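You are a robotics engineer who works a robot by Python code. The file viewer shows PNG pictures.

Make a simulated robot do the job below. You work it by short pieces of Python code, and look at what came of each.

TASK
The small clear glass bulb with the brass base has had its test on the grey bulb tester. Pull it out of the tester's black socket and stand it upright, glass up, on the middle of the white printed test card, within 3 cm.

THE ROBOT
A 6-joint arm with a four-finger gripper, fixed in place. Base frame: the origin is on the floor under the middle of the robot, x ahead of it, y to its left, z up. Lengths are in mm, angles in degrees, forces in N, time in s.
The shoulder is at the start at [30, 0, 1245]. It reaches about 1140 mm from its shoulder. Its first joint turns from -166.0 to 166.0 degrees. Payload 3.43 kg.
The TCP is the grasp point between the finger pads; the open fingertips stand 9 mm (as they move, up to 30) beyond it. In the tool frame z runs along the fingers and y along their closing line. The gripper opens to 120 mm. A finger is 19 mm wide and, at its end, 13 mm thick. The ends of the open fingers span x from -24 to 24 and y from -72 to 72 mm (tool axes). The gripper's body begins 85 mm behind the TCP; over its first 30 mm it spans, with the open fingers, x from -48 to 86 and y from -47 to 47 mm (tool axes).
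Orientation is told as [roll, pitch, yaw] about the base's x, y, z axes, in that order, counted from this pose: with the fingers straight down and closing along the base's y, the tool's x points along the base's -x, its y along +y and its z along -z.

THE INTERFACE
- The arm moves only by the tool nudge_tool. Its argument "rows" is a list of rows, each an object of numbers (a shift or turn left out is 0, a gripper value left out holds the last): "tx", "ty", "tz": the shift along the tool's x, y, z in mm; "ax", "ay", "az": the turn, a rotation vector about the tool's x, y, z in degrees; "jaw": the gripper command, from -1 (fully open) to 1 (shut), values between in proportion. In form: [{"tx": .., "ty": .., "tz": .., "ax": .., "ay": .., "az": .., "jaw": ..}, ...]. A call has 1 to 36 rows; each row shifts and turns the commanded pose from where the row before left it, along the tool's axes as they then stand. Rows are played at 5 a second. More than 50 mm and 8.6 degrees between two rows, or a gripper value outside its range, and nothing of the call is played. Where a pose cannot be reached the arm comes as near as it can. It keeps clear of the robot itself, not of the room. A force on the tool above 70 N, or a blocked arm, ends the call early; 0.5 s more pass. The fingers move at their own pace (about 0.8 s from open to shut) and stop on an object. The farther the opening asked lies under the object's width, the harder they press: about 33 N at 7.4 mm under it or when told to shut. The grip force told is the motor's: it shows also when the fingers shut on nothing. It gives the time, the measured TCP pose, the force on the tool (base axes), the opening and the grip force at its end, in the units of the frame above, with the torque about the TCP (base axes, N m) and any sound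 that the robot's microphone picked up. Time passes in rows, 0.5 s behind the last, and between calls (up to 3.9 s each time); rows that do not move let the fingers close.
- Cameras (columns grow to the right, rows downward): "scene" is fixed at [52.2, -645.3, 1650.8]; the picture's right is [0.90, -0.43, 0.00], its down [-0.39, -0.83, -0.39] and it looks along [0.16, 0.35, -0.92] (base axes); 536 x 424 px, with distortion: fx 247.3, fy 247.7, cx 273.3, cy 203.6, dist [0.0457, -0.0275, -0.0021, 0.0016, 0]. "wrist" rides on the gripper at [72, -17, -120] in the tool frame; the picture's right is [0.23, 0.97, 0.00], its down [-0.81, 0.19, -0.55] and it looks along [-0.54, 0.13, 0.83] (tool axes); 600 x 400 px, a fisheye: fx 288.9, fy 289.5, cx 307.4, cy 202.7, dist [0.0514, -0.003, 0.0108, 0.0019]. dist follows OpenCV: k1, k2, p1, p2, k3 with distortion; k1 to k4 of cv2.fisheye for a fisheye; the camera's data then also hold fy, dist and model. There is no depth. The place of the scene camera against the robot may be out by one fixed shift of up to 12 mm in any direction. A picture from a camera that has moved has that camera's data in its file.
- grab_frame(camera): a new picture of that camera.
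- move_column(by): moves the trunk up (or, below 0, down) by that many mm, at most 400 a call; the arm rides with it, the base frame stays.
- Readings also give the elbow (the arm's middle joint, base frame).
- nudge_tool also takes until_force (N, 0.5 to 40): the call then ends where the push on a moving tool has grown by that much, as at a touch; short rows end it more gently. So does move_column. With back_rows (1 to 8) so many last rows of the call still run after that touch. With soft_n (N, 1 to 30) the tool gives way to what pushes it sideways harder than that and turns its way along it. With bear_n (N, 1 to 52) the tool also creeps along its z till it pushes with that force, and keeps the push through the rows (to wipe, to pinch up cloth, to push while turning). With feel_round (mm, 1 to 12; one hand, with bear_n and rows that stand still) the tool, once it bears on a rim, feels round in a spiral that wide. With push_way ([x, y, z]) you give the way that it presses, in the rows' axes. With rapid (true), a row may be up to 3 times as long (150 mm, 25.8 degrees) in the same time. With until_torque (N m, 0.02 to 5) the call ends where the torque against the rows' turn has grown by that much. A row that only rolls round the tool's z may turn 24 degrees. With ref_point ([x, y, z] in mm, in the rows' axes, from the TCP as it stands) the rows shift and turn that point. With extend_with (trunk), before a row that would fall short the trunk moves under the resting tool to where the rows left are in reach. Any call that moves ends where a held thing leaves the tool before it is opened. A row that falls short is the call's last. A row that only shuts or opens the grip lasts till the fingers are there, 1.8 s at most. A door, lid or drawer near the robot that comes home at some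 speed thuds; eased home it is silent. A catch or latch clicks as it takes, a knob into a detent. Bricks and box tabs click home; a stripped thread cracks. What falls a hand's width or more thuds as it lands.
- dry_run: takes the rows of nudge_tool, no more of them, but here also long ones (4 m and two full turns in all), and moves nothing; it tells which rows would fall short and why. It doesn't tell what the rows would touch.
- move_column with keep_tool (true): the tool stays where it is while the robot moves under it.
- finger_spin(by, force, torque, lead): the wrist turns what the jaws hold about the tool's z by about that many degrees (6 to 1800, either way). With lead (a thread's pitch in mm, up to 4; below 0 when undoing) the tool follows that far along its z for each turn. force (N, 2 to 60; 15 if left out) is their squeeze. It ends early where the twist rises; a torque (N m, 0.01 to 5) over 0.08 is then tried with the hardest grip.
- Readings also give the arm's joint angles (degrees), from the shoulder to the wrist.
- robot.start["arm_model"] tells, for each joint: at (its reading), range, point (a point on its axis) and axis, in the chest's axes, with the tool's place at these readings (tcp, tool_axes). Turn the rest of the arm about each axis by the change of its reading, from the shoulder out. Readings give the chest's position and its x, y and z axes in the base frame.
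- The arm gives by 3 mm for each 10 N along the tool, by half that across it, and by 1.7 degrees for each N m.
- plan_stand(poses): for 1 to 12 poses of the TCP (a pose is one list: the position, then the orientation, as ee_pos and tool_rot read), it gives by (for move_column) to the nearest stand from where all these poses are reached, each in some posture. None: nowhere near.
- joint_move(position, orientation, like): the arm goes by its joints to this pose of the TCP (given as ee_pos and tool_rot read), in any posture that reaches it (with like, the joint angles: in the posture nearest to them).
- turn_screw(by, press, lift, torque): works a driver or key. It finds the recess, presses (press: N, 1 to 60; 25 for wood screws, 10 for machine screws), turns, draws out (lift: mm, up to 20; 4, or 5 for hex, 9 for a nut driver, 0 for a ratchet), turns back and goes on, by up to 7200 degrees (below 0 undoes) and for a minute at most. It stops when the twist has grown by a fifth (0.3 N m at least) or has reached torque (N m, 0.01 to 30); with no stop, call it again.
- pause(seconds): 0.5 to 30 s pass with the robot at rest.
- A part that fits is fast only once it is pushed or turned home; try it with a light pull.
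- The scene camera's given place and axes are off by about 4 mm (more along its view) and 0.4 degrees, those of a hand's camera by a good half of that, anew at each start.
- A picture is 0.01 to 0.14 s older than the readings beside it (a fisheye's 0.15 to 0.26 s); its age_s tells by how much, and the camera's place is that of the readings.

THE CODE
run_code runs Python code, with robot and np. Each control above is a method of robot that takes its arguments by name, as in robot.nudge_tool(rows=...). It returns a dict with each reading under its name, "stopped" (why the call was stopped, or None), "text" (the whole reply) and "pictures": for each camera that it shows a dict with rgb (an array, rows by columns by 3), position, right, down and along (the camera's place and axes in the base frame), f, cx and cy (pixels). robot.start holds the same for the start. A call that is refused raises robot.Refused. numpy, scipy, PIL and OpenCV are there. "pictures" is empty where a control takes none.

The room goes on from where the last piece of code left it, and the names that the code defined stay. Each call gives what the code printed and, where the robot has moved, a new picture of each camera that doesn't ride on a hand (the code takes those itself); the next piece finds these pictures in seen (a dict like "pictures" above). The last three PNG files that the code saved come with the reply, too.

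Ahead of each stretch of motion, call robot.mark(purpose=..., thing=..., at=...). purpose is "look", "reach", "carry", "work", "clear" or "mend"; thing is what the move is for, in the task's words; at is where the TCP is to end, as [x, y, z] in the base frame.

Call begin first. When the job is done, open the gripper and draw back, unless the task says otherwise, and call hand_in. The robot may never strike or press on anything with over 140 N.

Request:
begin()

```text
The code runs in /workdir/runs/start0.
t: 0.0
ee_pos: [60.0, -425.4, 1235.2]
tool_rot: [0.0, 0.0, 0.0]
force: [0.1, -0.7, 0.6]
wrist_torque: [0.0, -0.02, 0.02]
gripper_width: 119.4
grasp_force: 0.2
joint angles: [85.9, -1.7, 0.0, 118.5, 0.0, 90.0, -85.9]
elbow: [28.2, 9.5, 1660.7]
trunk travel left (down, up): [-232.0, 308.0]
chest position: [0.6, -1.6, 1243.4]
chest axes: [[1.0, -0.0004, -0.0004], [0.0004, 1.0, 0.0008], [0.0004, -0.0008, 1.0]]
at 0 s; pictures: scene
```

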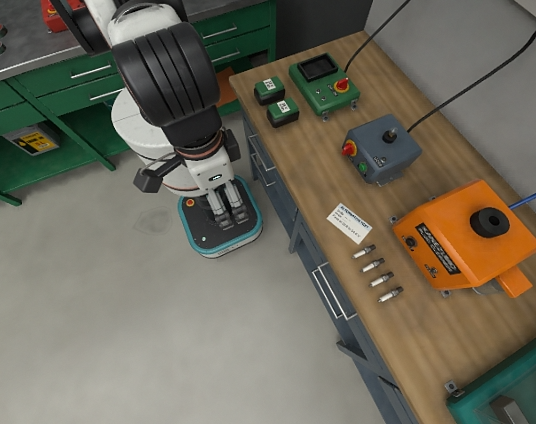

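```python
from PIL import Image
import cv2
print({k:v for k,v in robot.start.items() if k!='pictures'})
r=robot.grab_frame(camera='scene'); S=r['pictures']['scene']
print({k:v for k,v in S.items() if k!='rgb'})
Image.fromarray(S['rgb']).resize((1608,1272),Image.LANCZOS).save('s.png')
Image.fromarray(S['rgb']).crop((320,95,450,255)).resize((1040,1280),Image.BICUBIC).save('s2.png')
r=robot.grab_frame(camera='wrist'); W=r['pictures']['wrist']
print({k:v for k,v in W.items() if k!='rgb'})
Image.fromarray(W['rgb']).resize((1200,800),Image.LANCZOS).save('w.png')
```

```text
{'stopped': None, 'text': 't: 0.0\nee_pos: [60.0, -425.4, 1235.2]\ntool_rot: [0.0, 0.0, 0.0]\nforce: [0.1, -0.7, 0.6]\nwrist_torque: [0.0, -0.02, 0.02]\ngripper_width: 119.4\ngrasp_force: 0.2\njoint angles: [85.9, -1.7, 0.0, 118.5, 0.0, 90.0, -85.9]\nelbow: [28.2, 9.5, 1660.7]\ntrunk travel left (down, up): [-232.0, 308.0]\nchest position: [0.6, -1.6, 1243.4]\nchest axes: [[1.0, -0.0004, -0.0004], [0.0004, 1.0, 0.0008], [0.0004, -0.0008, 1.0]]', 't': 0.0, 'ee_pos': [60.0, -425.4, 1235.2], 'tool_rot': [0.0, 0.0, 0.0], 'force': [0.1, -0.7, 0.6], 'wrist_torque': [0.0, -0.02, 0.02], 'gripper_width': 119.4, 'grasp_force': 0.2, 'joint angles': [85.9, -1.7, 0.0, 118.5, 0.0, 90.0, -85.9], 'elbow': [28.2, 9.5, 1660.7], 'trunk travel left (down, up)': [-232.0, 308.0], 'chest position': [0.6, -1.6, 1243.4], 'chest axes': [[1.0, -0.0004, -0.0004], [0.0004, 1.0, 0.0008], [0.0004, -0.0008, 1.0]], 'arm_model': {'at': [85.93, -1.71, 0.0, 118.48, 0.0, 90.0, -85.9], 'range': [[-164.0, 164.0], [-52.0, 84.0], [0.0, 0.0], [28.0, 167.0], [-164.0, 164.0], [-115.0, 115.0], [-172.0, 172.0]], 'point': [[29.5, 0.9, -174.3], [29.4, 1.0, 0.7], [29.1, 4.9, 125.5], [28.4, 13.8, 416.5], [52.4, -323.0, 233.8], [59.5, -422.8, 233.8], [59.6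, -422.9, 168.8]], 'axis': [[0.0004, -0.0008, -1.0], [0.0, 0.0, 0.0], [0.0, 0.0, 0.0], [0.0, 0.0, 0.0], [0.0711, -0.9975, 0.0009], [0.9975, 0.0711, 0.0003], [0.0004, -0.0009, -1.0]], 'slides': [False, False, False, False, False, False, False], 'tcp': [59.6, -423.0, -9.2], 'tool_axes': [[-1.0, 0.0004, -0.0004], [0.0004, 1.0, -0.0009], [0.0004, -0.0009, -1.0]]}}
{'position': array([  52.2, -645.3, 1650.8]), 'right': array([ 0.9045, -0.4265,  0.    ]), 'down': array([-0.3933, -0.8341, -0.3867]), 'along': array([ 0.1649,  0.3498, -0.9222]), 'f': 247.3, 'cx': 273.3, 'cy': 203.6, 'fy': 247.7, 'dist': array([ 0.0457, -0.0275, -0.0021,  0.0016,  0.    ]), 'model': 'radial', 'age_s': 0.096}
{'position': array([ -11.3, -441.7, 1352.7]), 'right': array([-2.291e-01,  9.734e-01,  7.000e-04]), 'down': array([0.8116, 0.1905, 0.5523]), 'along': array([ 0.5375,  0.127 , -0.8336]), 'f': 288.9, 'cx': 307.4, 'cy': 202.7, 'fy': 289.5, 'dist': array([ 0.0514, -0.003 ,  0.0108,  0.0019]), 'model': 'fisheye', 'age_s': 0.217}
at 0 s; pictures: s.png, s2.png, w.png
```

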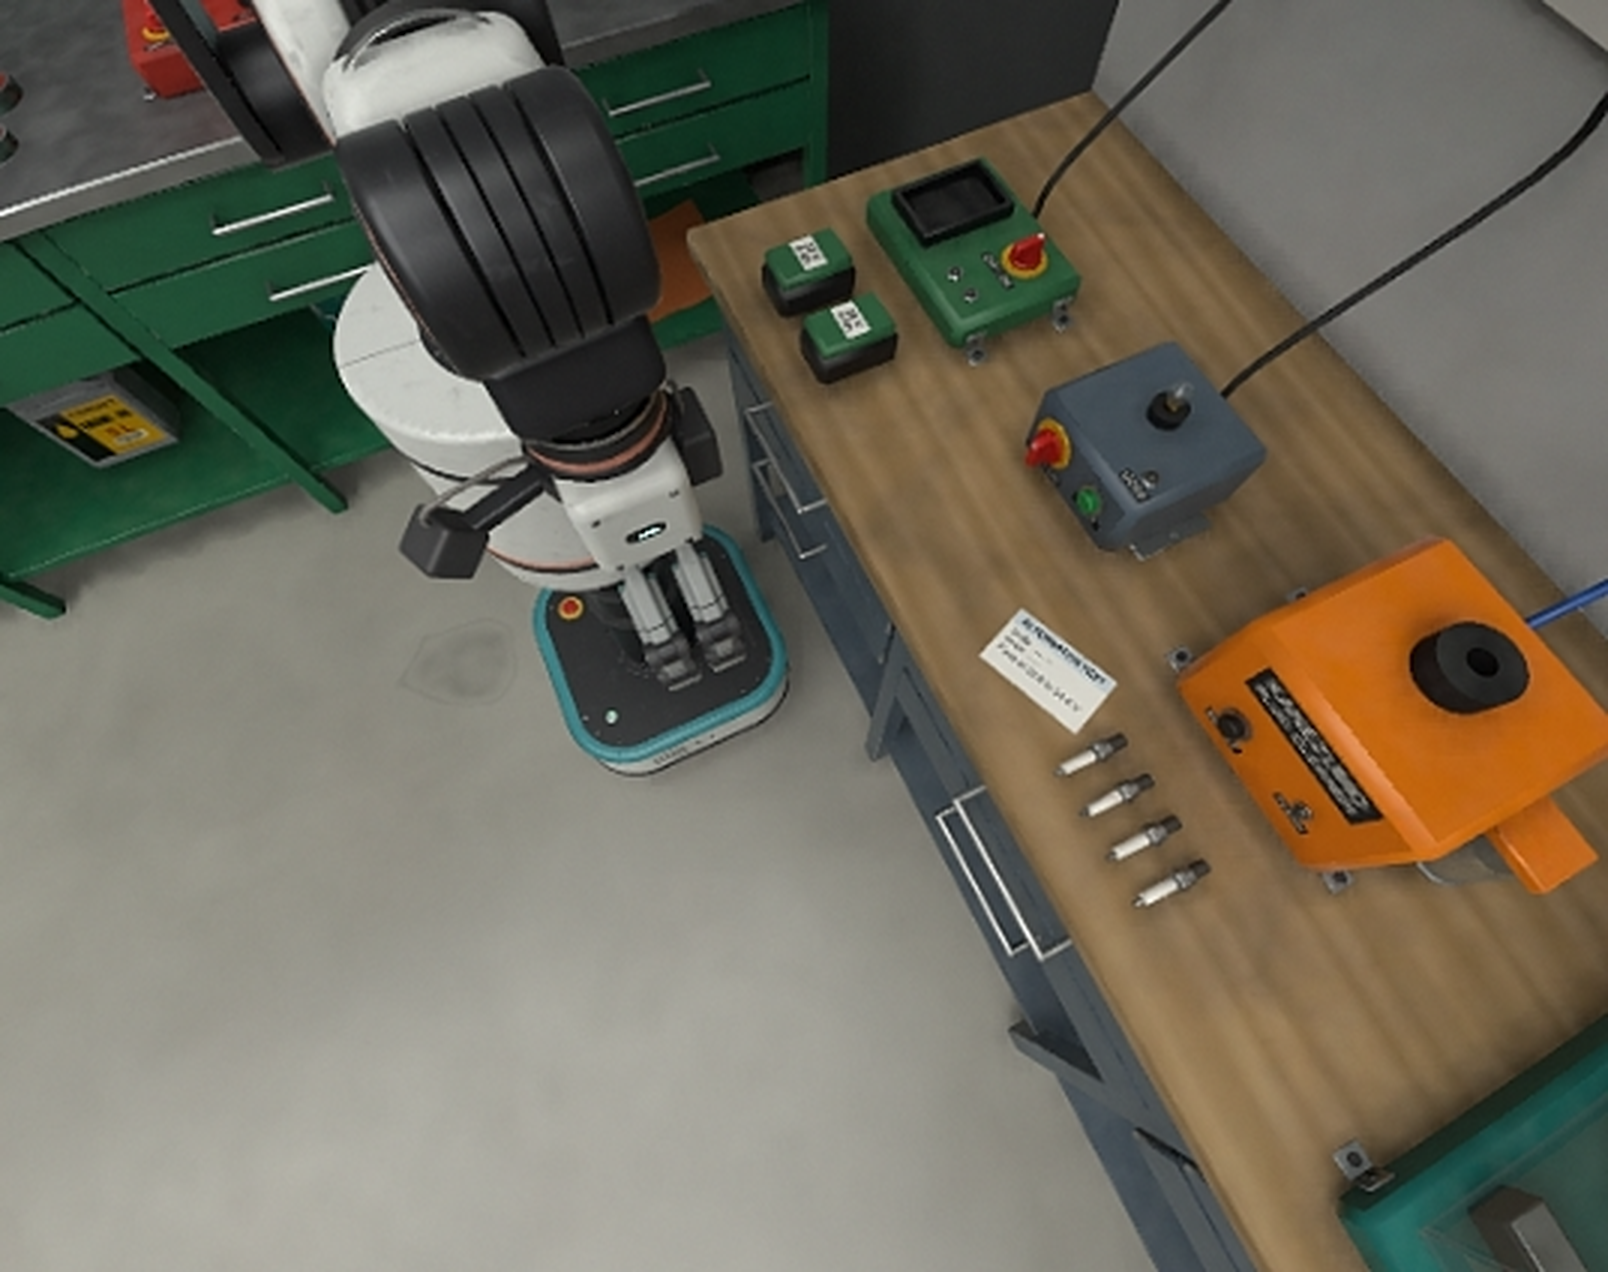

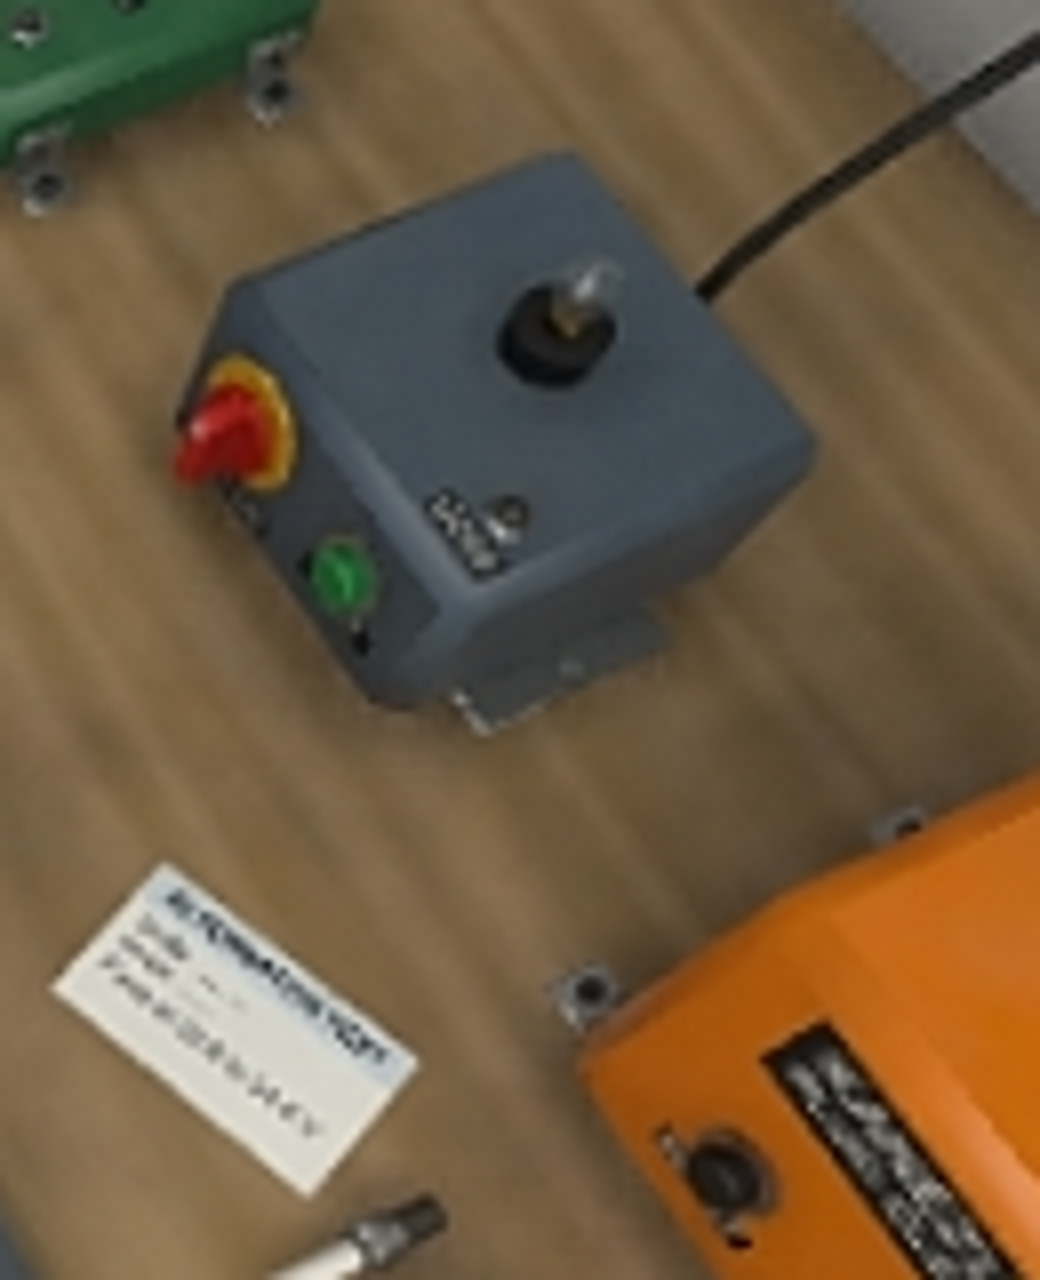

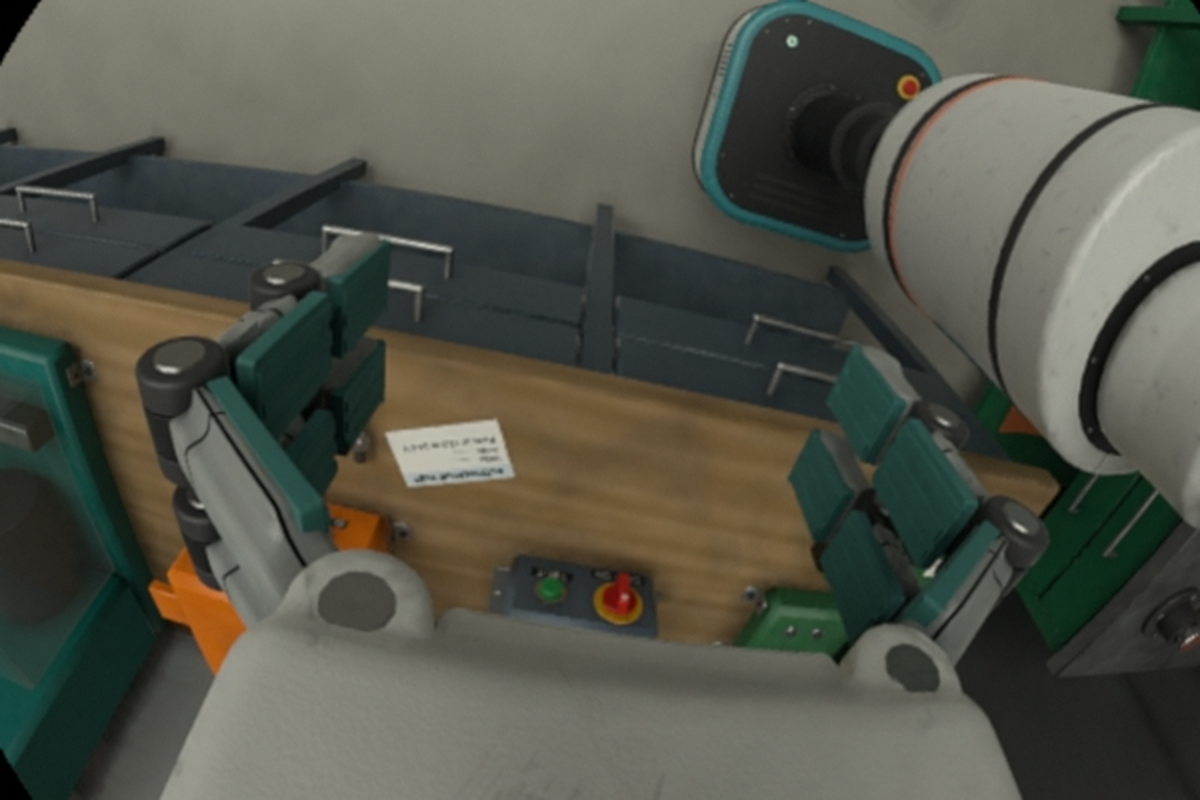

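```python
from scipy.spatial.transform import Rotation as Rot
def K(P): return np.array([[P['f'],0,P['cx']],[0,P['fy'],P['cy']],[0,0,1.]])
def ray(P,uv):
    p=np.array([[uv]],float)
    if P['model']=='fisheye': n=cv2.fisheye.undistortPoints(p,K(P),np.array(P['dist'],float))[0,0]
    else: n=cv2.undistortPoints(p,K(P),np.array(P['dist'],float))[0,0]
    d=n[0]*P['right']+n[1]*P['down']+P['along']
    return np.array(P['position'],float),d/np.linalg.norm(d)
def proj(P,X):
    X=np.atleast_2d(np.array(X,float))-P['position']
    c=np.stack([X@P['right'],X@P['down'],X@P['along']],1)
    if P['model']=='fisheye': u,_=cv2.fisheye.projectPoints(c[:,None,:],np.zeros(3),np.zeros(3),K(P),np.array(P['dist'],float))
    else: u,_=cv2.projectPoints(c[:,None,:],np.zeros(3),np.zeros(3),K(P),np.array(P['dist'],float))
    return u[:,0,:]
def tri(*obs):
    A=np.zeros((3,3));b=np.zeros(3);rs=[]
    for P,uv in obs:
        o,d=ray(P,uv);M=np.eye(3)-np.outer(d,d);A+=M;b+=M@o;rs.append((o,M))
    X=np.linalg.solve(A,b)
    return X.round(1),[round(float(np.linalg.norm(M@(X-o))),1) for o,M in rs]
def onz(P,uv,z):
    o,d=ray(P,uv);return (o+d*(z-o[2])/d[2]).round(1)
def crop(P,box,s,name):
    Image.fromarray(P['rgb']).crop(box).resize(((box[2]-box[0])*s,(box[3]-box[1])*s),Image.BICUBIC).save(name)
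s2=lambda x,y:(320+x/8-.5,95+y/8-.5)
w2=lambda x,y:(x/2-.5,y/2-.5)
S0,W0=S,W
for a,b in [((165,861),(515,477)),((51,988),(497,419)),((310,1197),(386,433)),((420,1065),(408,487)),((340,577),(550,589)),((195,445),(623,592))]:
    print(tri((S,s2(*a)),(W,w2(*b))))
for z in (950,975,1000,1025): print(z,onz(S,s2(568,322),z),onz(S,s2(600,275),z))
crop(W,(170,190,350,330),6,'w.png')
```

```text
(array([ 381.9, -453.2,  910.1]), [1.2, 1.2])
(array([ 313.8, -480. ,  910. ]), [0.2, 0.2])
(array([ 364.2, -592.8,  900.9]), [0.6, 0.6])
(array([ 429.3, -567.1,  904.7]), [0.1, 0.1])
(array([ 480.2, -394.8,  967.6]), [3.4, 3.4])
(array([ 456.9, -321. ,  975.2]), [3.5, 3.5])
950 [ 648.8 -320.1  950. ] [ 675.4 -305.6  950. ]
975 [ 627.5 -331.7  975. ] [ 653.1 -317.7  975. ]
1000 [ 606.2 -343.3 1000. ] [ 630.9 -329.8 1000. ]
1025 [ 584.9 -354.9 1025. ] [ 608.7 -341.9 1025. ]
at 0 s; pictures: w.png
```

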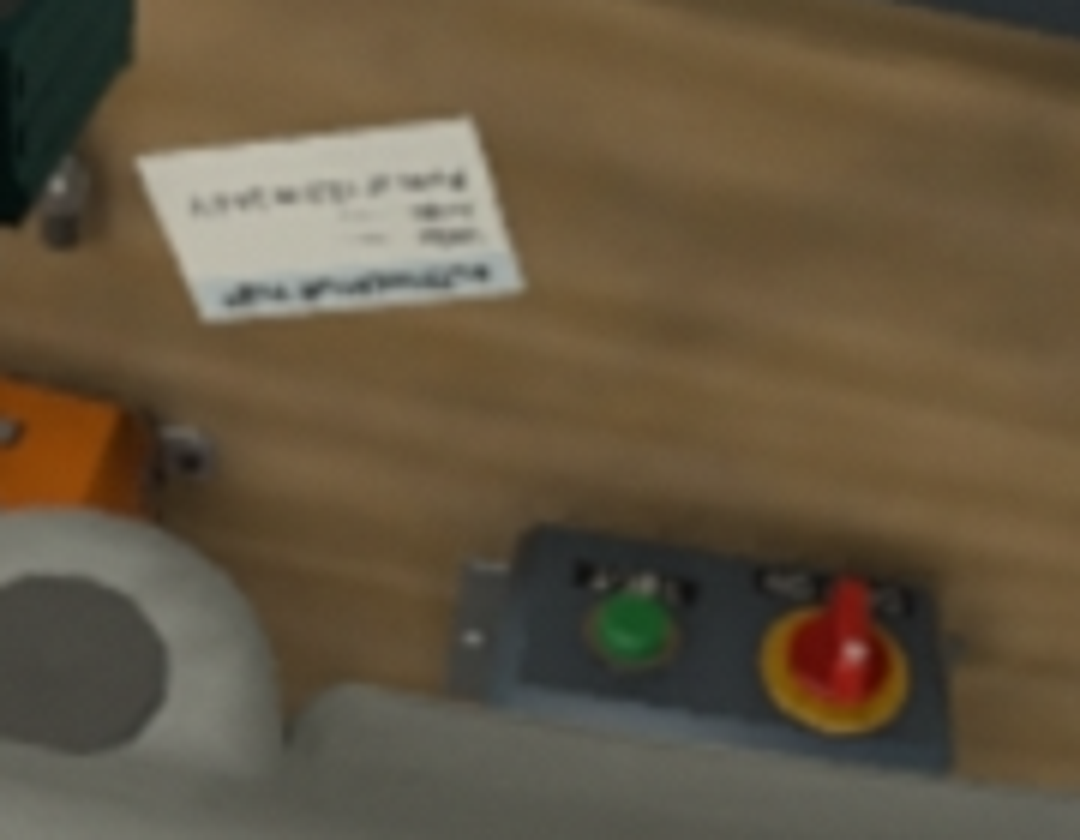

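```python
R0=np.diag([-1.,1,-1])
def Rof(rpy): return Rot.from_euler('xyz',rpy,degrees=True).as_matrix()@R0
last=robot.start
def jaw_of(w): return float(np.clip(1-w/60.,-1,1))
def show(r):
    print({k:r.get(k) for k in ('t','stopped','ee_pos','tool_rot','force','wrist_torque','gripper_width','grasp_force','joint angles')})
    extra=[l for l in r['text'].split('\n') if not l.startswith(('t:','ee_pos','tool_rot','force:','wrist_t','gripper_w','grasp_f','joint a','elbow','trunk','chest'))]
    if extra: print(extra)
def rows_path(pts,rpy=None,n=None,step=40,w=None,w0=None):
    # smooth path (Bezier through control points) from the measured pose
    p0=np.array(last['ee_pos'],float);Ra=Rof(last['tool_rot']);Rb=Ra if rpy is None else Rof(rpy)
    C=[p0]+[np.array(p,float) for p in pts]
    def bez(t):
        c=list(C)
        while len(c)>1: c=[(1-t)*a+t*b for a,b in zip(c,c[1:])]
        return c[0]
    T=np.linspace(0,1,200);B=np.array([bez(t) for t in T]);L=np.r_[0,np.cumsum(np.linalg.norm(np.diff(B,axis=0),axis=1))]
    rv=Rot.from_matrix(Ra.T@Rb).as_rotvec()
    if n is None: n=int(max(np.ceil(L[-1]/step),np.ceil(np.degrees(np.linalg.norm(rv))/7)))+2
    v=np.array([min(1,(i+1)/3,(n-i)/3) for i in range(n)]);s=np.cumsum(v)/v.sum()
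    rows=[];p=p0;R=Ra
    for si in s:
        q=np.array([np.interp(si*L[-1],L,B[:,k]) for k in range(3)]);Rn=Ra@Rot.from_rotvec(rv*si).as_matrix()
        d=R.T@(q-p);a=np.degrees(Rot.from_matrix(R.T@Rn).as_rotvec())
        row=dict(tx=float(d[0]),ty=float(d[1]),tz=float(d[2]),ax=float(a[0]),ay=float(a[1]),az=float(a[2]))
        if w is not None: row['jaw']=jaw_of(w if w0 is None else w0+(w-w0)*si)
        rows.append(row);p=q;R=Rn
    return rows
def go(rows,**k):
    global last
    last=robot.nudge_tool(rows=rows,**k);show(last);return last
def wrist(name='w.png'):
    P=robot.grab_frame(camera='wrist')['pictures']['wrist']
    Image.fromarray(P['rgb']).resize((1200,800),Image.LANCZOS).save(name);return P
print(robot.plan_stand(poses=[[585,-355,1040,0,0,0],[372,-523,930,0,0,0],[585,-355,1150,0,0,0]])['text'])
rows=rows_path([[350,-395,1225],[510,-365,1160]],rpy=[0,0,0],w=60,w0=120)
d=robot.dry_run(rows=rows);print(d['text'])
```

```text
by: 0.0
every row is in reach
at 0 s; pictures: scene
```

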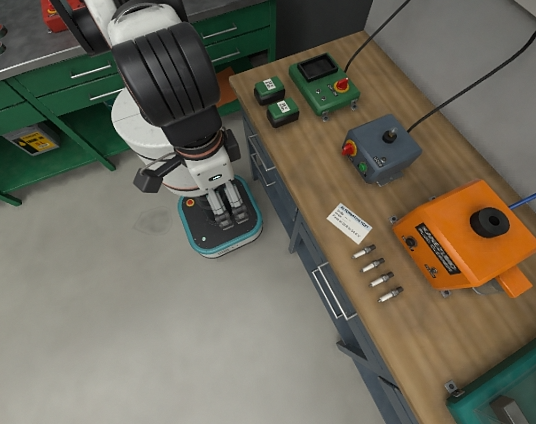

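```python
robot.mark(purpose='reach',thing='small clear glass bulb',at=[585,-355,1050])
go(rows)
W1=wrist();print(W1['position'])
crop(W1,(230,130,390,290),7,'w2.png')
```

```text
{'t': 4.1, 'stopped': None, 'ee_pos': [511.1, -364.0, 1160.4], 'tool_rot': [-0.1, 0.2, 0.2], 'force': [-0.2, 0.2, 0.0], 'wrist_torque': [0.0, 0.01, -0.02], 'gripper_width': 59.0, 'grasp_force': 0.1, 'joint angles': [37.1, 25.8, 0.0, 123.9, -0.2, 90.0, -37.2]}
["joints allow a turn about the tool's z of: [210.0, -130.0]"]
[ 439.4 -380.1 1280.4]
at 4 s; pictures: scene, w.png, w2.png
```

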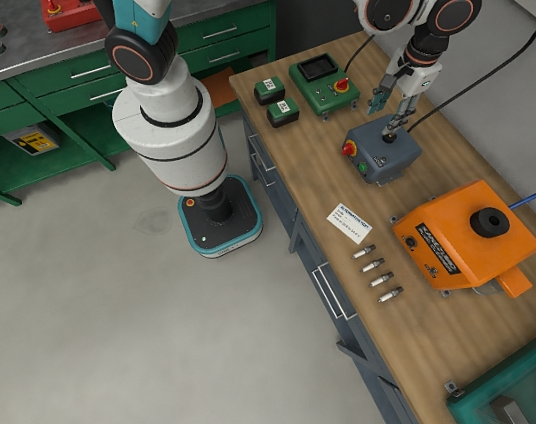

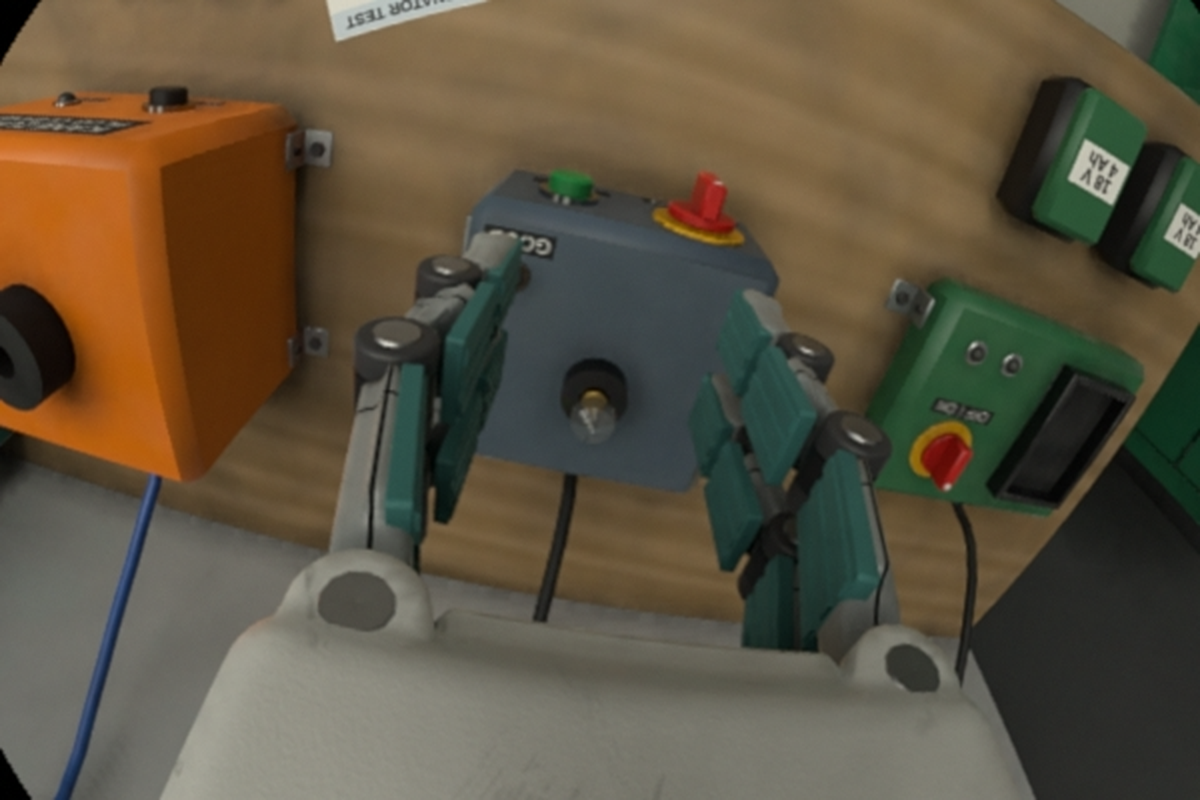

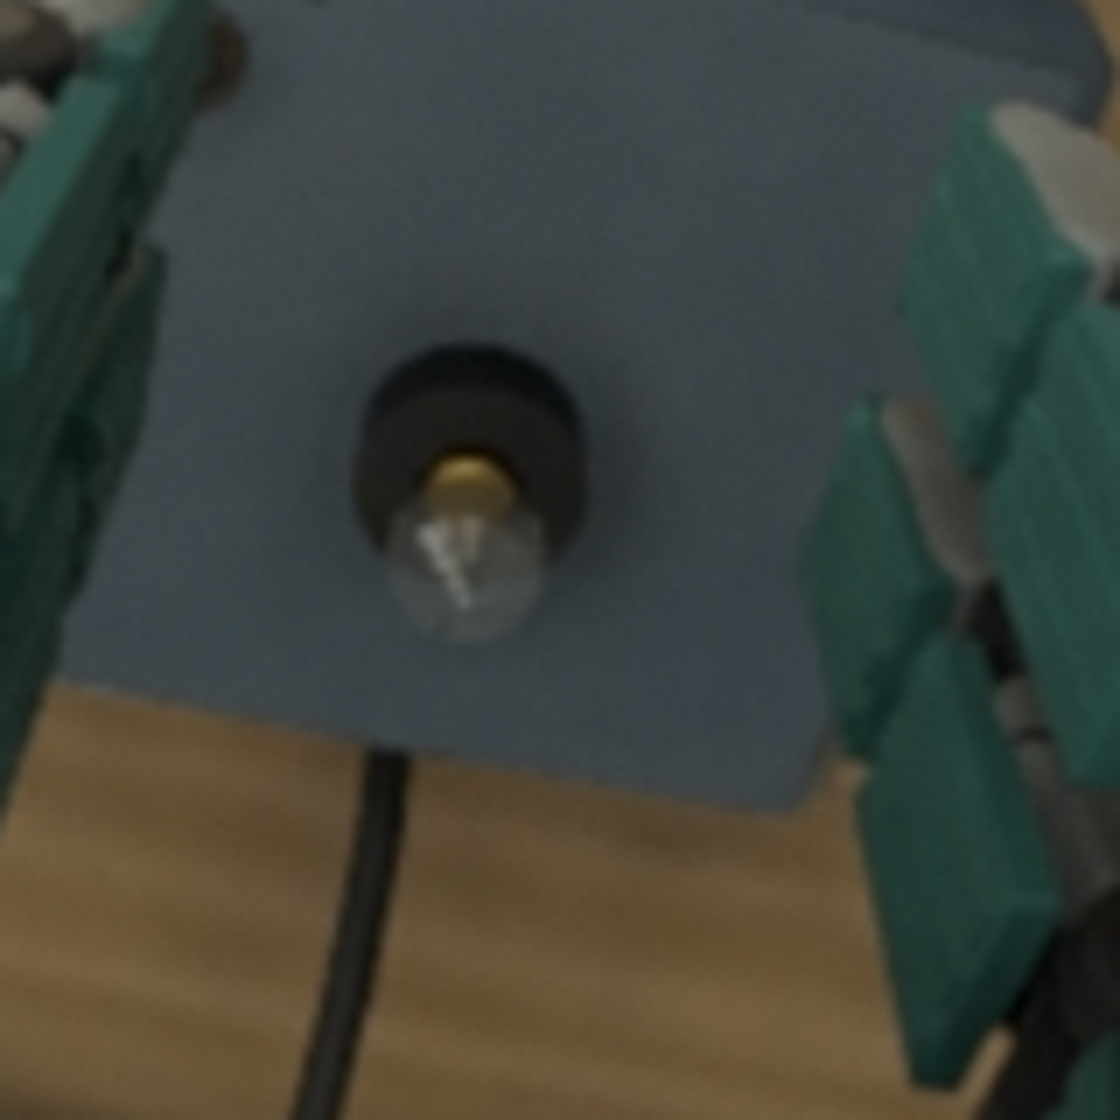

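```python
c1=lambda x,y:(230+x/7-.5,130+y/7-.5)
print('glass',tri((S0,s2(597,280)),(W1,c1(466,565))))
print('socket top',tri((S0,s2(562,325)),(W1,c1(469,487))))
print('green',tri((W0,w2(550,589)),(W1,w2(571,180))),tri((S0,s2(340,577)),(W1,w2(571,180))))
print('card c',tri((W0,(170+203/6-.5,190+323/6-.5)),(W1,w2(337,41))),tri((S0,s2(420,1065)),(W1,w2(337,41))))
print('bolt',tri((W0,(170+188/6-.5,190+460/6-.5)),(W1,w2(317,150))),tri((S0,s2(592,990)),(W1,w2(317,150))))
print('bolt2',tri((W0,w2(750,596)),(W1,w2(902,298))),tri((S0,s2(45,186)),(W1,w2(902,298))))
for z in (1010,1020,1030): print(np.linalg.norm(onz(W1,c1(352,487),z)-onz(W1,c1(587,487),z)),np.linalg.norm(onz(W1,c1(385,565),z+25)-onz(W1,c1(547,565),z+25)),np.linalg.norm(onz(W1,c1(422,495),z+5)-onz(W1,c1(514,495),z+5)))
crop(seen['scene'],(340,30,460,190),8,'s.png')
```

```text
glass (array([ 600. , -351.1, 1039. ]), [5.1, 5.1])
socket top (array([ 604.3, -349.2, 1008.5]), [7.1, 7.1])
green (array([ 510.6, -392.6,  940.7]), [2.1, 2.1]) (array([ 505.6, -385.6,  939.5]), [7.0, 7.0])
card c (array([ 454.3, -572.4,  879.4]), [2.1, 2.1]) (array([ 449.5, -567.6,  875.3]), [6.1, 6.1])
bolt (array([ 532.2, -579.5,  880.8]), [1.1, 1.1]) (array([ 524.9, -570.9,  886.7]), [6.5, 6.5])
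bolt2 (array([ 541.6, -127.9,  885.3]), [1.8, 1.8]) (array([555.1, -86.3, 834.7]), [5.9, 5.9])
37.4021389762671 23.940342520523814 14.383671297690299
35.97068250673041 23.01847084408524 13.77679207943558
34.636541397778146 21.999318171252472 13.267252918370085
at 4 s; pictures: s.png
```

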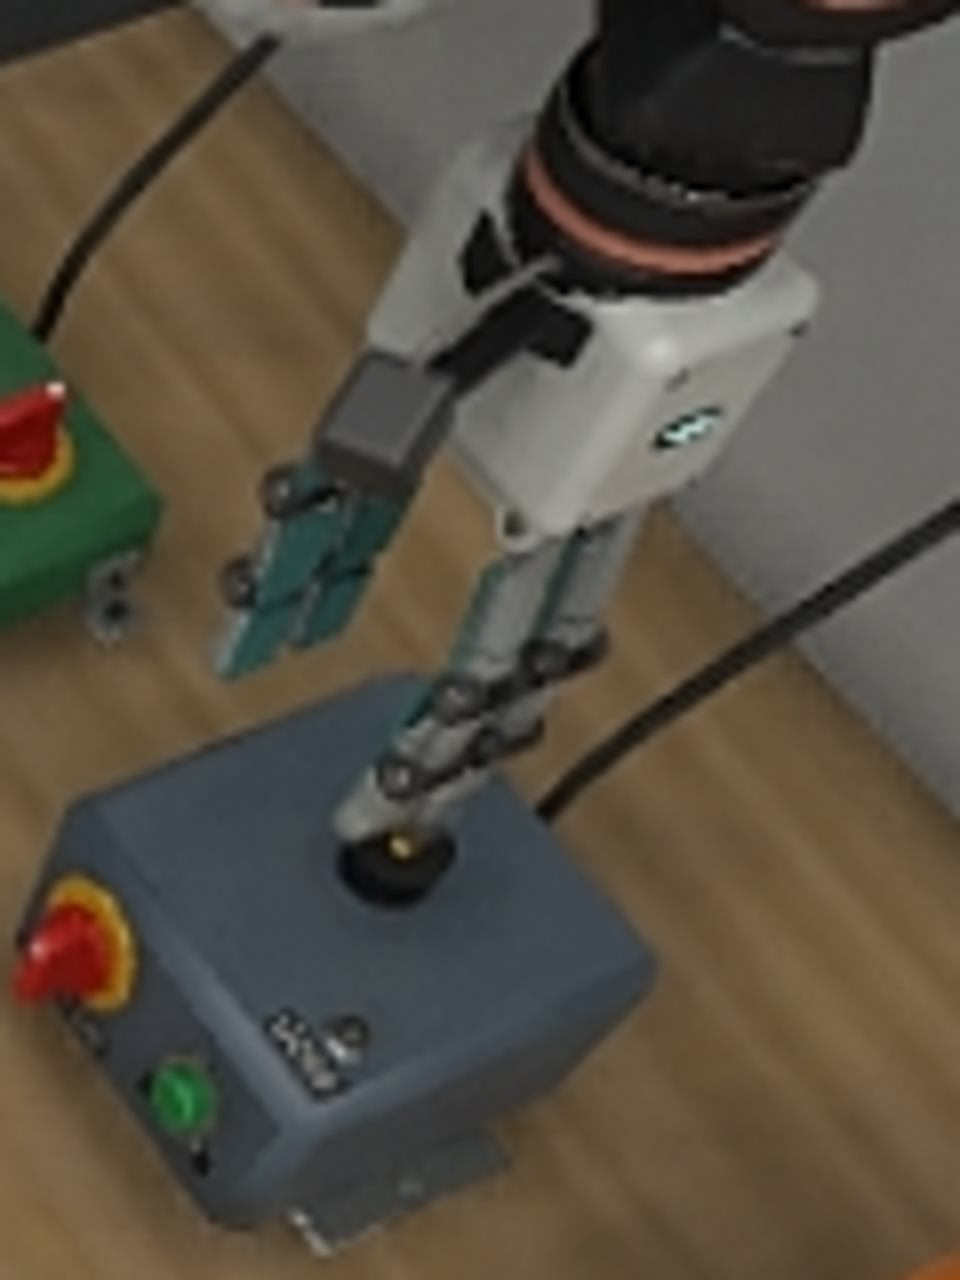

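```python
go(rows_path([[585,-357,1140],[603,-355,1098]],rpy=[0,0,0],step=25,w=48,w0=60))
W2=wrist();print(W2['position'])
u=proj(W2,[603,-355,1025])[0];print(u)
b2=(int(u[0])-60,int(u[1])-60,int(u[0])+60,int(u[1])+60);print(b2)
crop(W2,b2,9,'w2.png')
```

```text
{'t': 6.1, 'stopped': None, 'ee_pos': [602.9, -354.0, 1098.5], 'tool_rot': [0.1, 0.0, 0.0], 'force': [0.8, 0.1, 0.2], 'wrist_torque': [0.01, 0.02, -0.01], 'gripper_width': 46.9, 'grasp_force': 0.0, 'joint angles': [31.9, 38.4, 0.0, 126.2, 0.1, 89.8, -31.9]}
["joints allow a turn about the tool's z of: [200.0, -140.0]"]
[ 529.7 -371.3 1218.2]
[305.57908538 140.19678811]
(245, 80, 365, 200)
at 6 s; pictures: scene, w.png, w2.png
```

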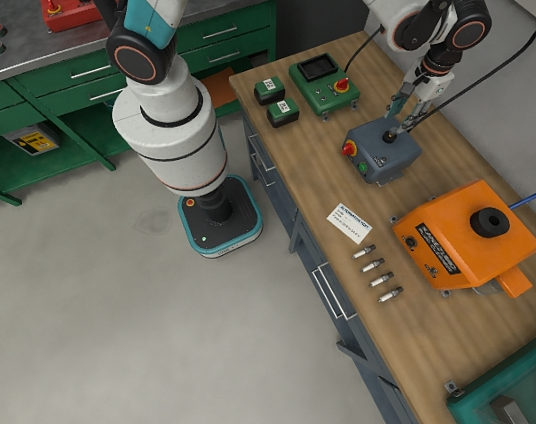

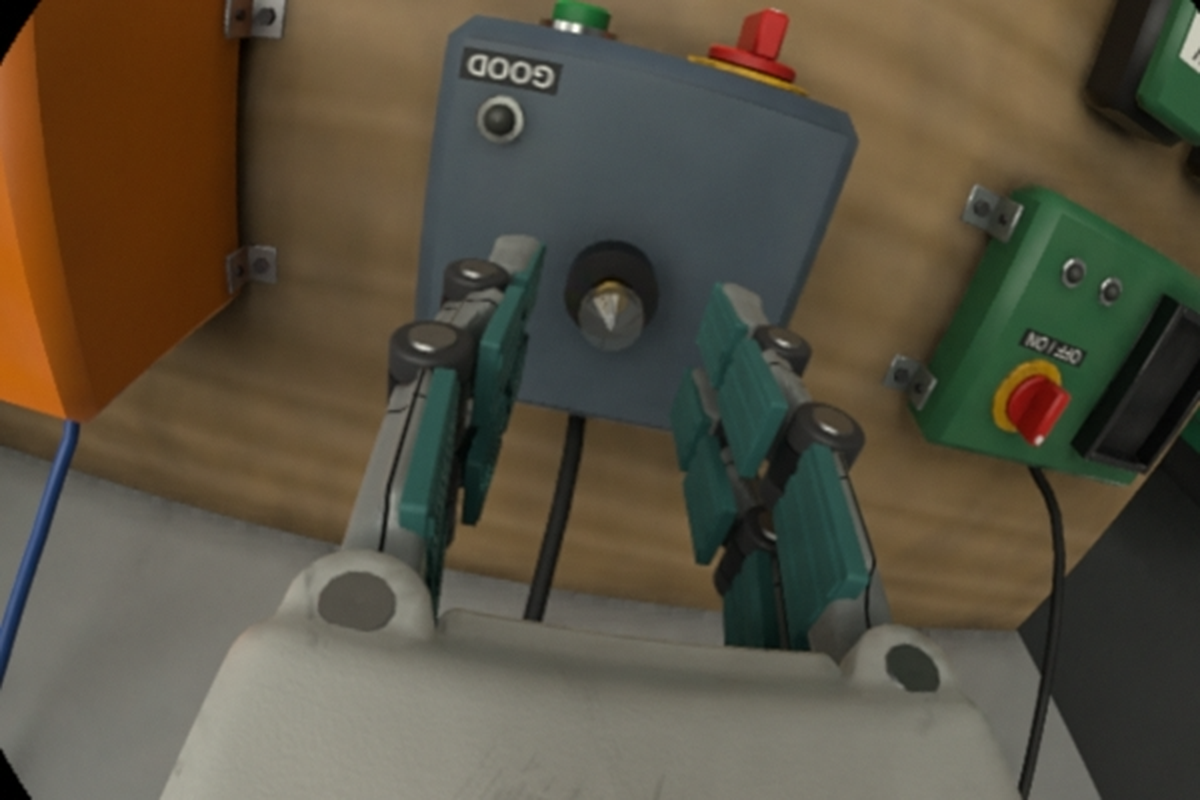

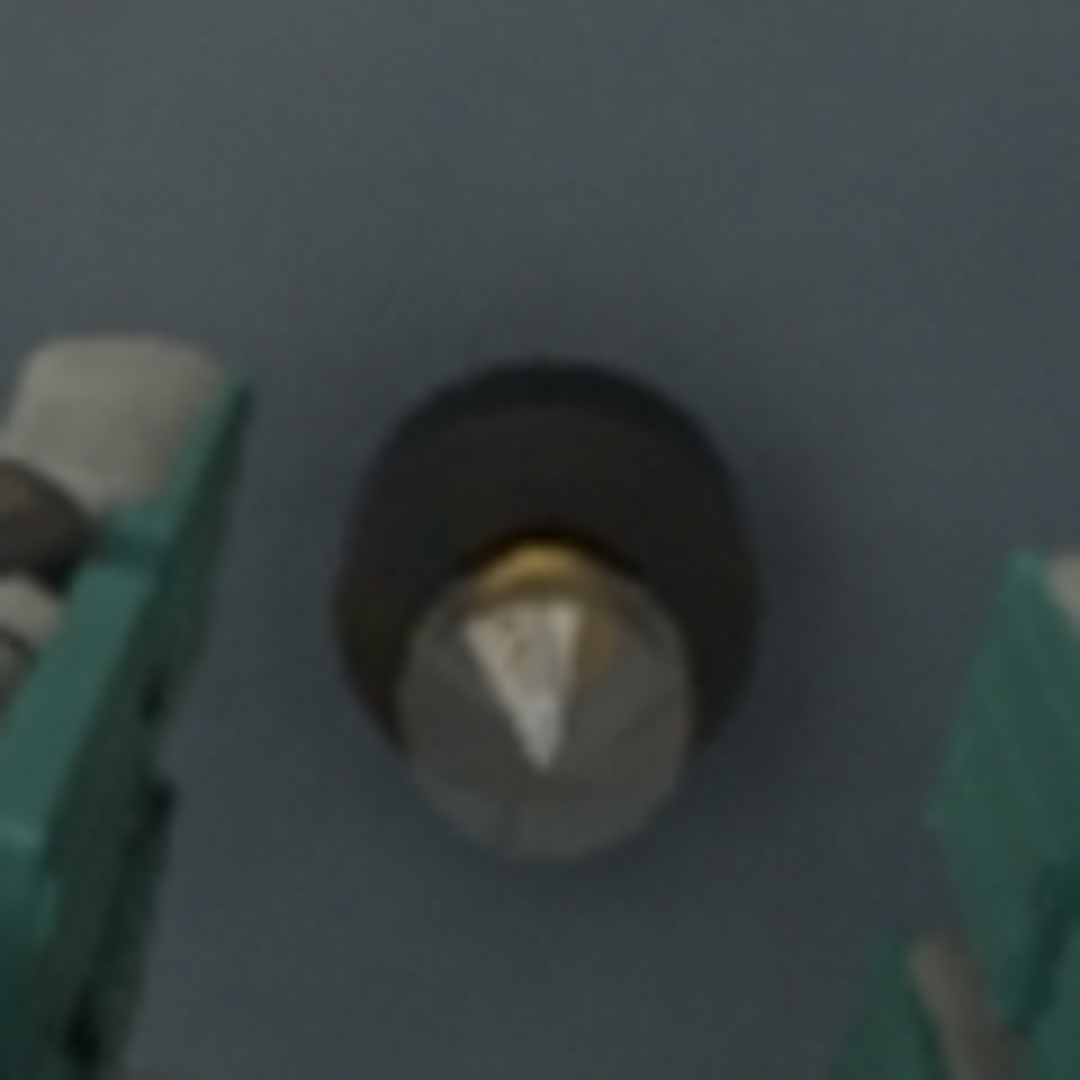

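```python
c2=lambda x,y:(245+x/9-.5,80+y/9-.5)
print('glass',tri((W2,c2(547,712)),(W1,c1(466,565))))
print('apex',tri((W2,c2(545,772)),(W1,c1(466,607))))
print('socket top',tri((W2,c2(547,615)),(W1,c1(469,487))))
print('bolt',tri((W2,w2(267,16)),(W1,w2(317,150))))
print('bolt b',tri((W2,w2(261,265)),(W1,w2(316,342))))
print('bolt2',tri((W2,w2(982,208)),(W1,w2(902,298))))
for z in (1000,1005,1010): print(np.linalg.norm(onz(W2,c2(335,615),z)-onz(W2,c2(759,615),z)),np.linalg.norm(onz(W2,c2(398,712),z+27)-onz(W2,c2(696,712),z+27)))
# average a few frames for lower grain
def wavg(n=6):
    Ps=[robot.grab_frame(camera='wrist')['pictures']['wrist'] for _ in range(n)]
    P=dict(Ps[-1]);P['rgb']=np.mean([p['rgb'] for p in Ps],0).astype(np.uint8);return P
W2=wavg(4)
def cropg(P,box,s,name,g=0.6,marks=[]):
    im=(255*(P['rgb']/255.)**g).astype(np.uint8)
    im=np.array(Image.fromarray(im).crop(box).resize(((box[2]-box[0])*s,(box[3]-box[1])*s),Image.BICUBIC))
    for X,col in marks:
        for u in proj(P,X): cv2.circle(im,(int((u[0]+.5-box[0])*s),int((u[1]+.5-box[1])*s)),2,col,-1)
    Image.fromarray(im).save(name)
p=np.array(last['ee_pos']);R=Rof(last['tool_rot']);w=last['gripper_width']
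M=[]
for sy in(-1,1):
    for x in(-24,-5,5,24):
        M.append(([p+R@np.array([x,sy*w/2,z]) for z in (-10,-5,5,10,15,20,25,30)],(255,0,0)))
        M.append(([p+R@np.array([x,sy*w/2,0])],(255,255,0)))
cropg(W2,(220,100,410,290),6,'w2.png',marks=M)
cropg(W1,(270,170,325,230),18,'w1.png')
cropg(seen['scene'],(365,85,435,155),14,'s.png',g=.8)
```

```text
glass (array([ 620.6, -350.8, 1017.4]), [0.4, 0.4])
apex (array([ 621.2, -350.6, 1027.8]), [0.6, 0.6])
socket top (array([ 622.5, -350.6,  991.6]), [0.2, 0.2])
bolt (array([ 531.3, -577. ,  882.1]), [0.6, 0.6])
bolt b (array([ 690.4, -577.7,  882. ]), [0.2, 0.2])
bolt2 (array([ 542.7, -123.6,  881.7]), [0.0, 0.0])
38.301174916704575 24.13503677229434
37.49946666287403 23.40790464778941
36.652148640973266 22.80087717610879
at 6 s; pictures: w2.png, w1.png, s.png
```

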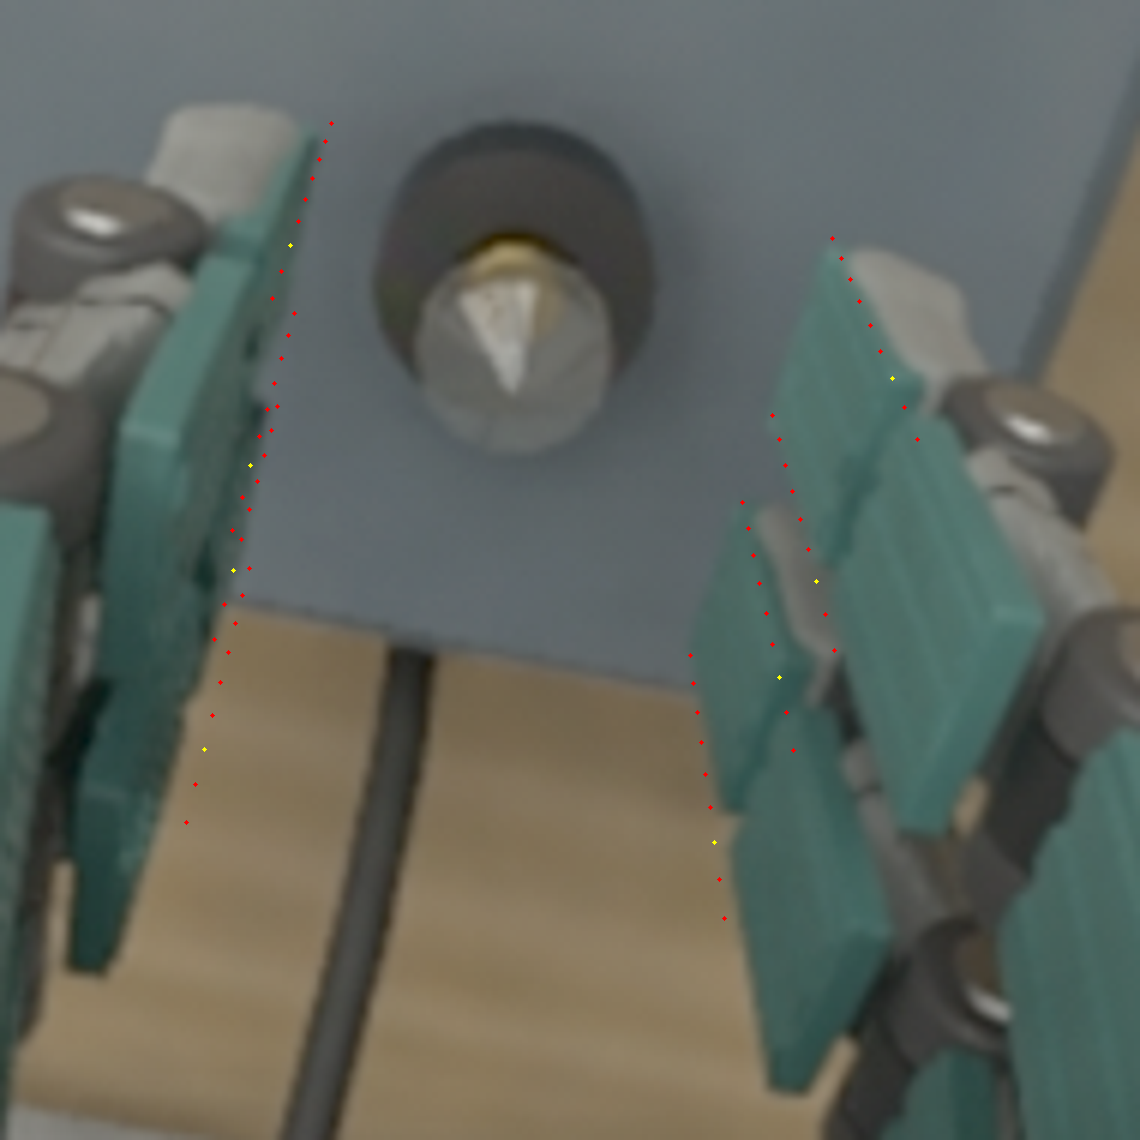

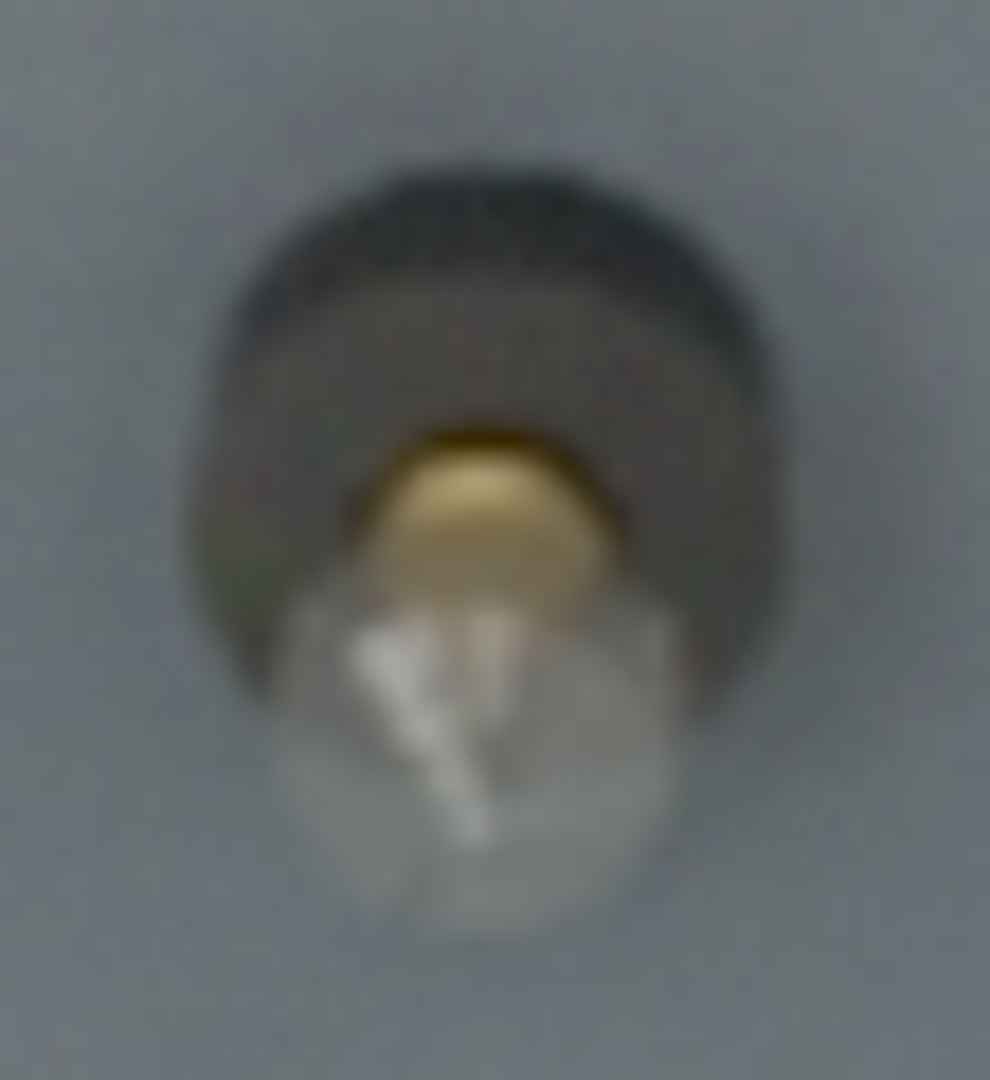

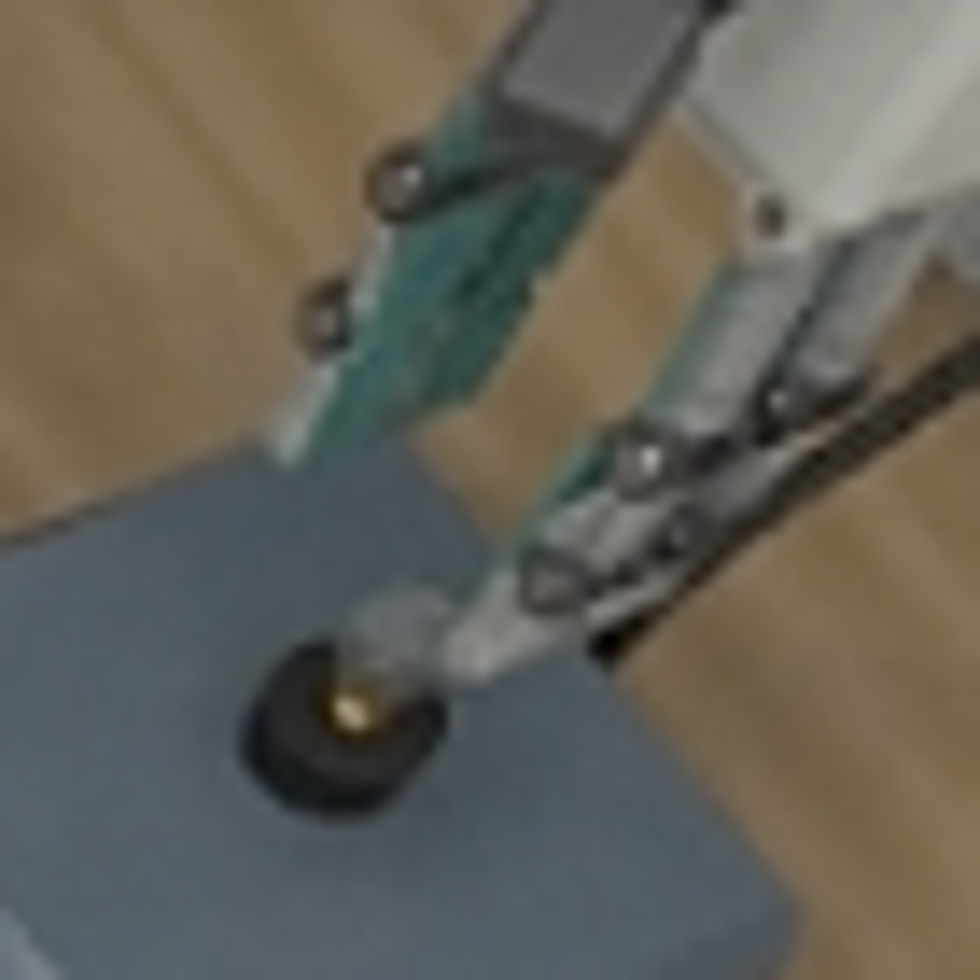

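```python
robot.mark(purpose='reach',thing='small clear glass bulb',at=[621.3,-350.4,1033])
go(rows_path([[621.3,-350.4,1080],[621.3,-350.4,1033]],rpy=[0,0,0],step=14,w=42,w0=48))
W3=wavg(3)
def fmarks():
    p=np.array(last['ee_pos']);R=Rof(last['tool_rot']);w=last['gripper_width'];M=[]
    for sy in(-1,1):
        for x in(-24,-5,5,24):
            M.append(([p+R@np.array([x,sy*w/2,z]) for z in (10,20,30)],(255,0,0)))
            M.append(([p+R@np.array([x,sy*w/2,0])],(255,255,0)))
    return M
def ring(c,r,n=24): return [[c[0]+r*np.cos(a),c[1]+r*np.sin(a),c[2]] for a in np.linspace(0,2*np.pi,n,endpoint=False)]
cropg(W3,(220,100,400,280),6,'w2.png',marks=fmarks()+[(ring([622.5,-350.6,991.6],19.8),(0,255,0)),(ring([620.6,-350.8,1017.4],12.6),(0,255,255)),([[621.2,-350.6,1027.8]],(0,0,255))])
```

```text
{'t': 8.0, 'stopped': None, 'ee_pos': [621.4, -351.8, 1033.5], 'tool_rot': [-0.1, -0.3, -0.1], 'force': [-0.4, 0.0, -0.7], 'wrist_torque': [-0.01, -0.01, 0.01], 'gripper_width': 42.9, 'grasp_force': 0.0, 'joint angles': [30.9, 45.5, 0.0, 132.2, 0.1, 89.5, -30.9]}
["joints allow a turn about the tool's z of: [200.0, -140.0]"]
at 8 s; pictures: scene, w2.png
```

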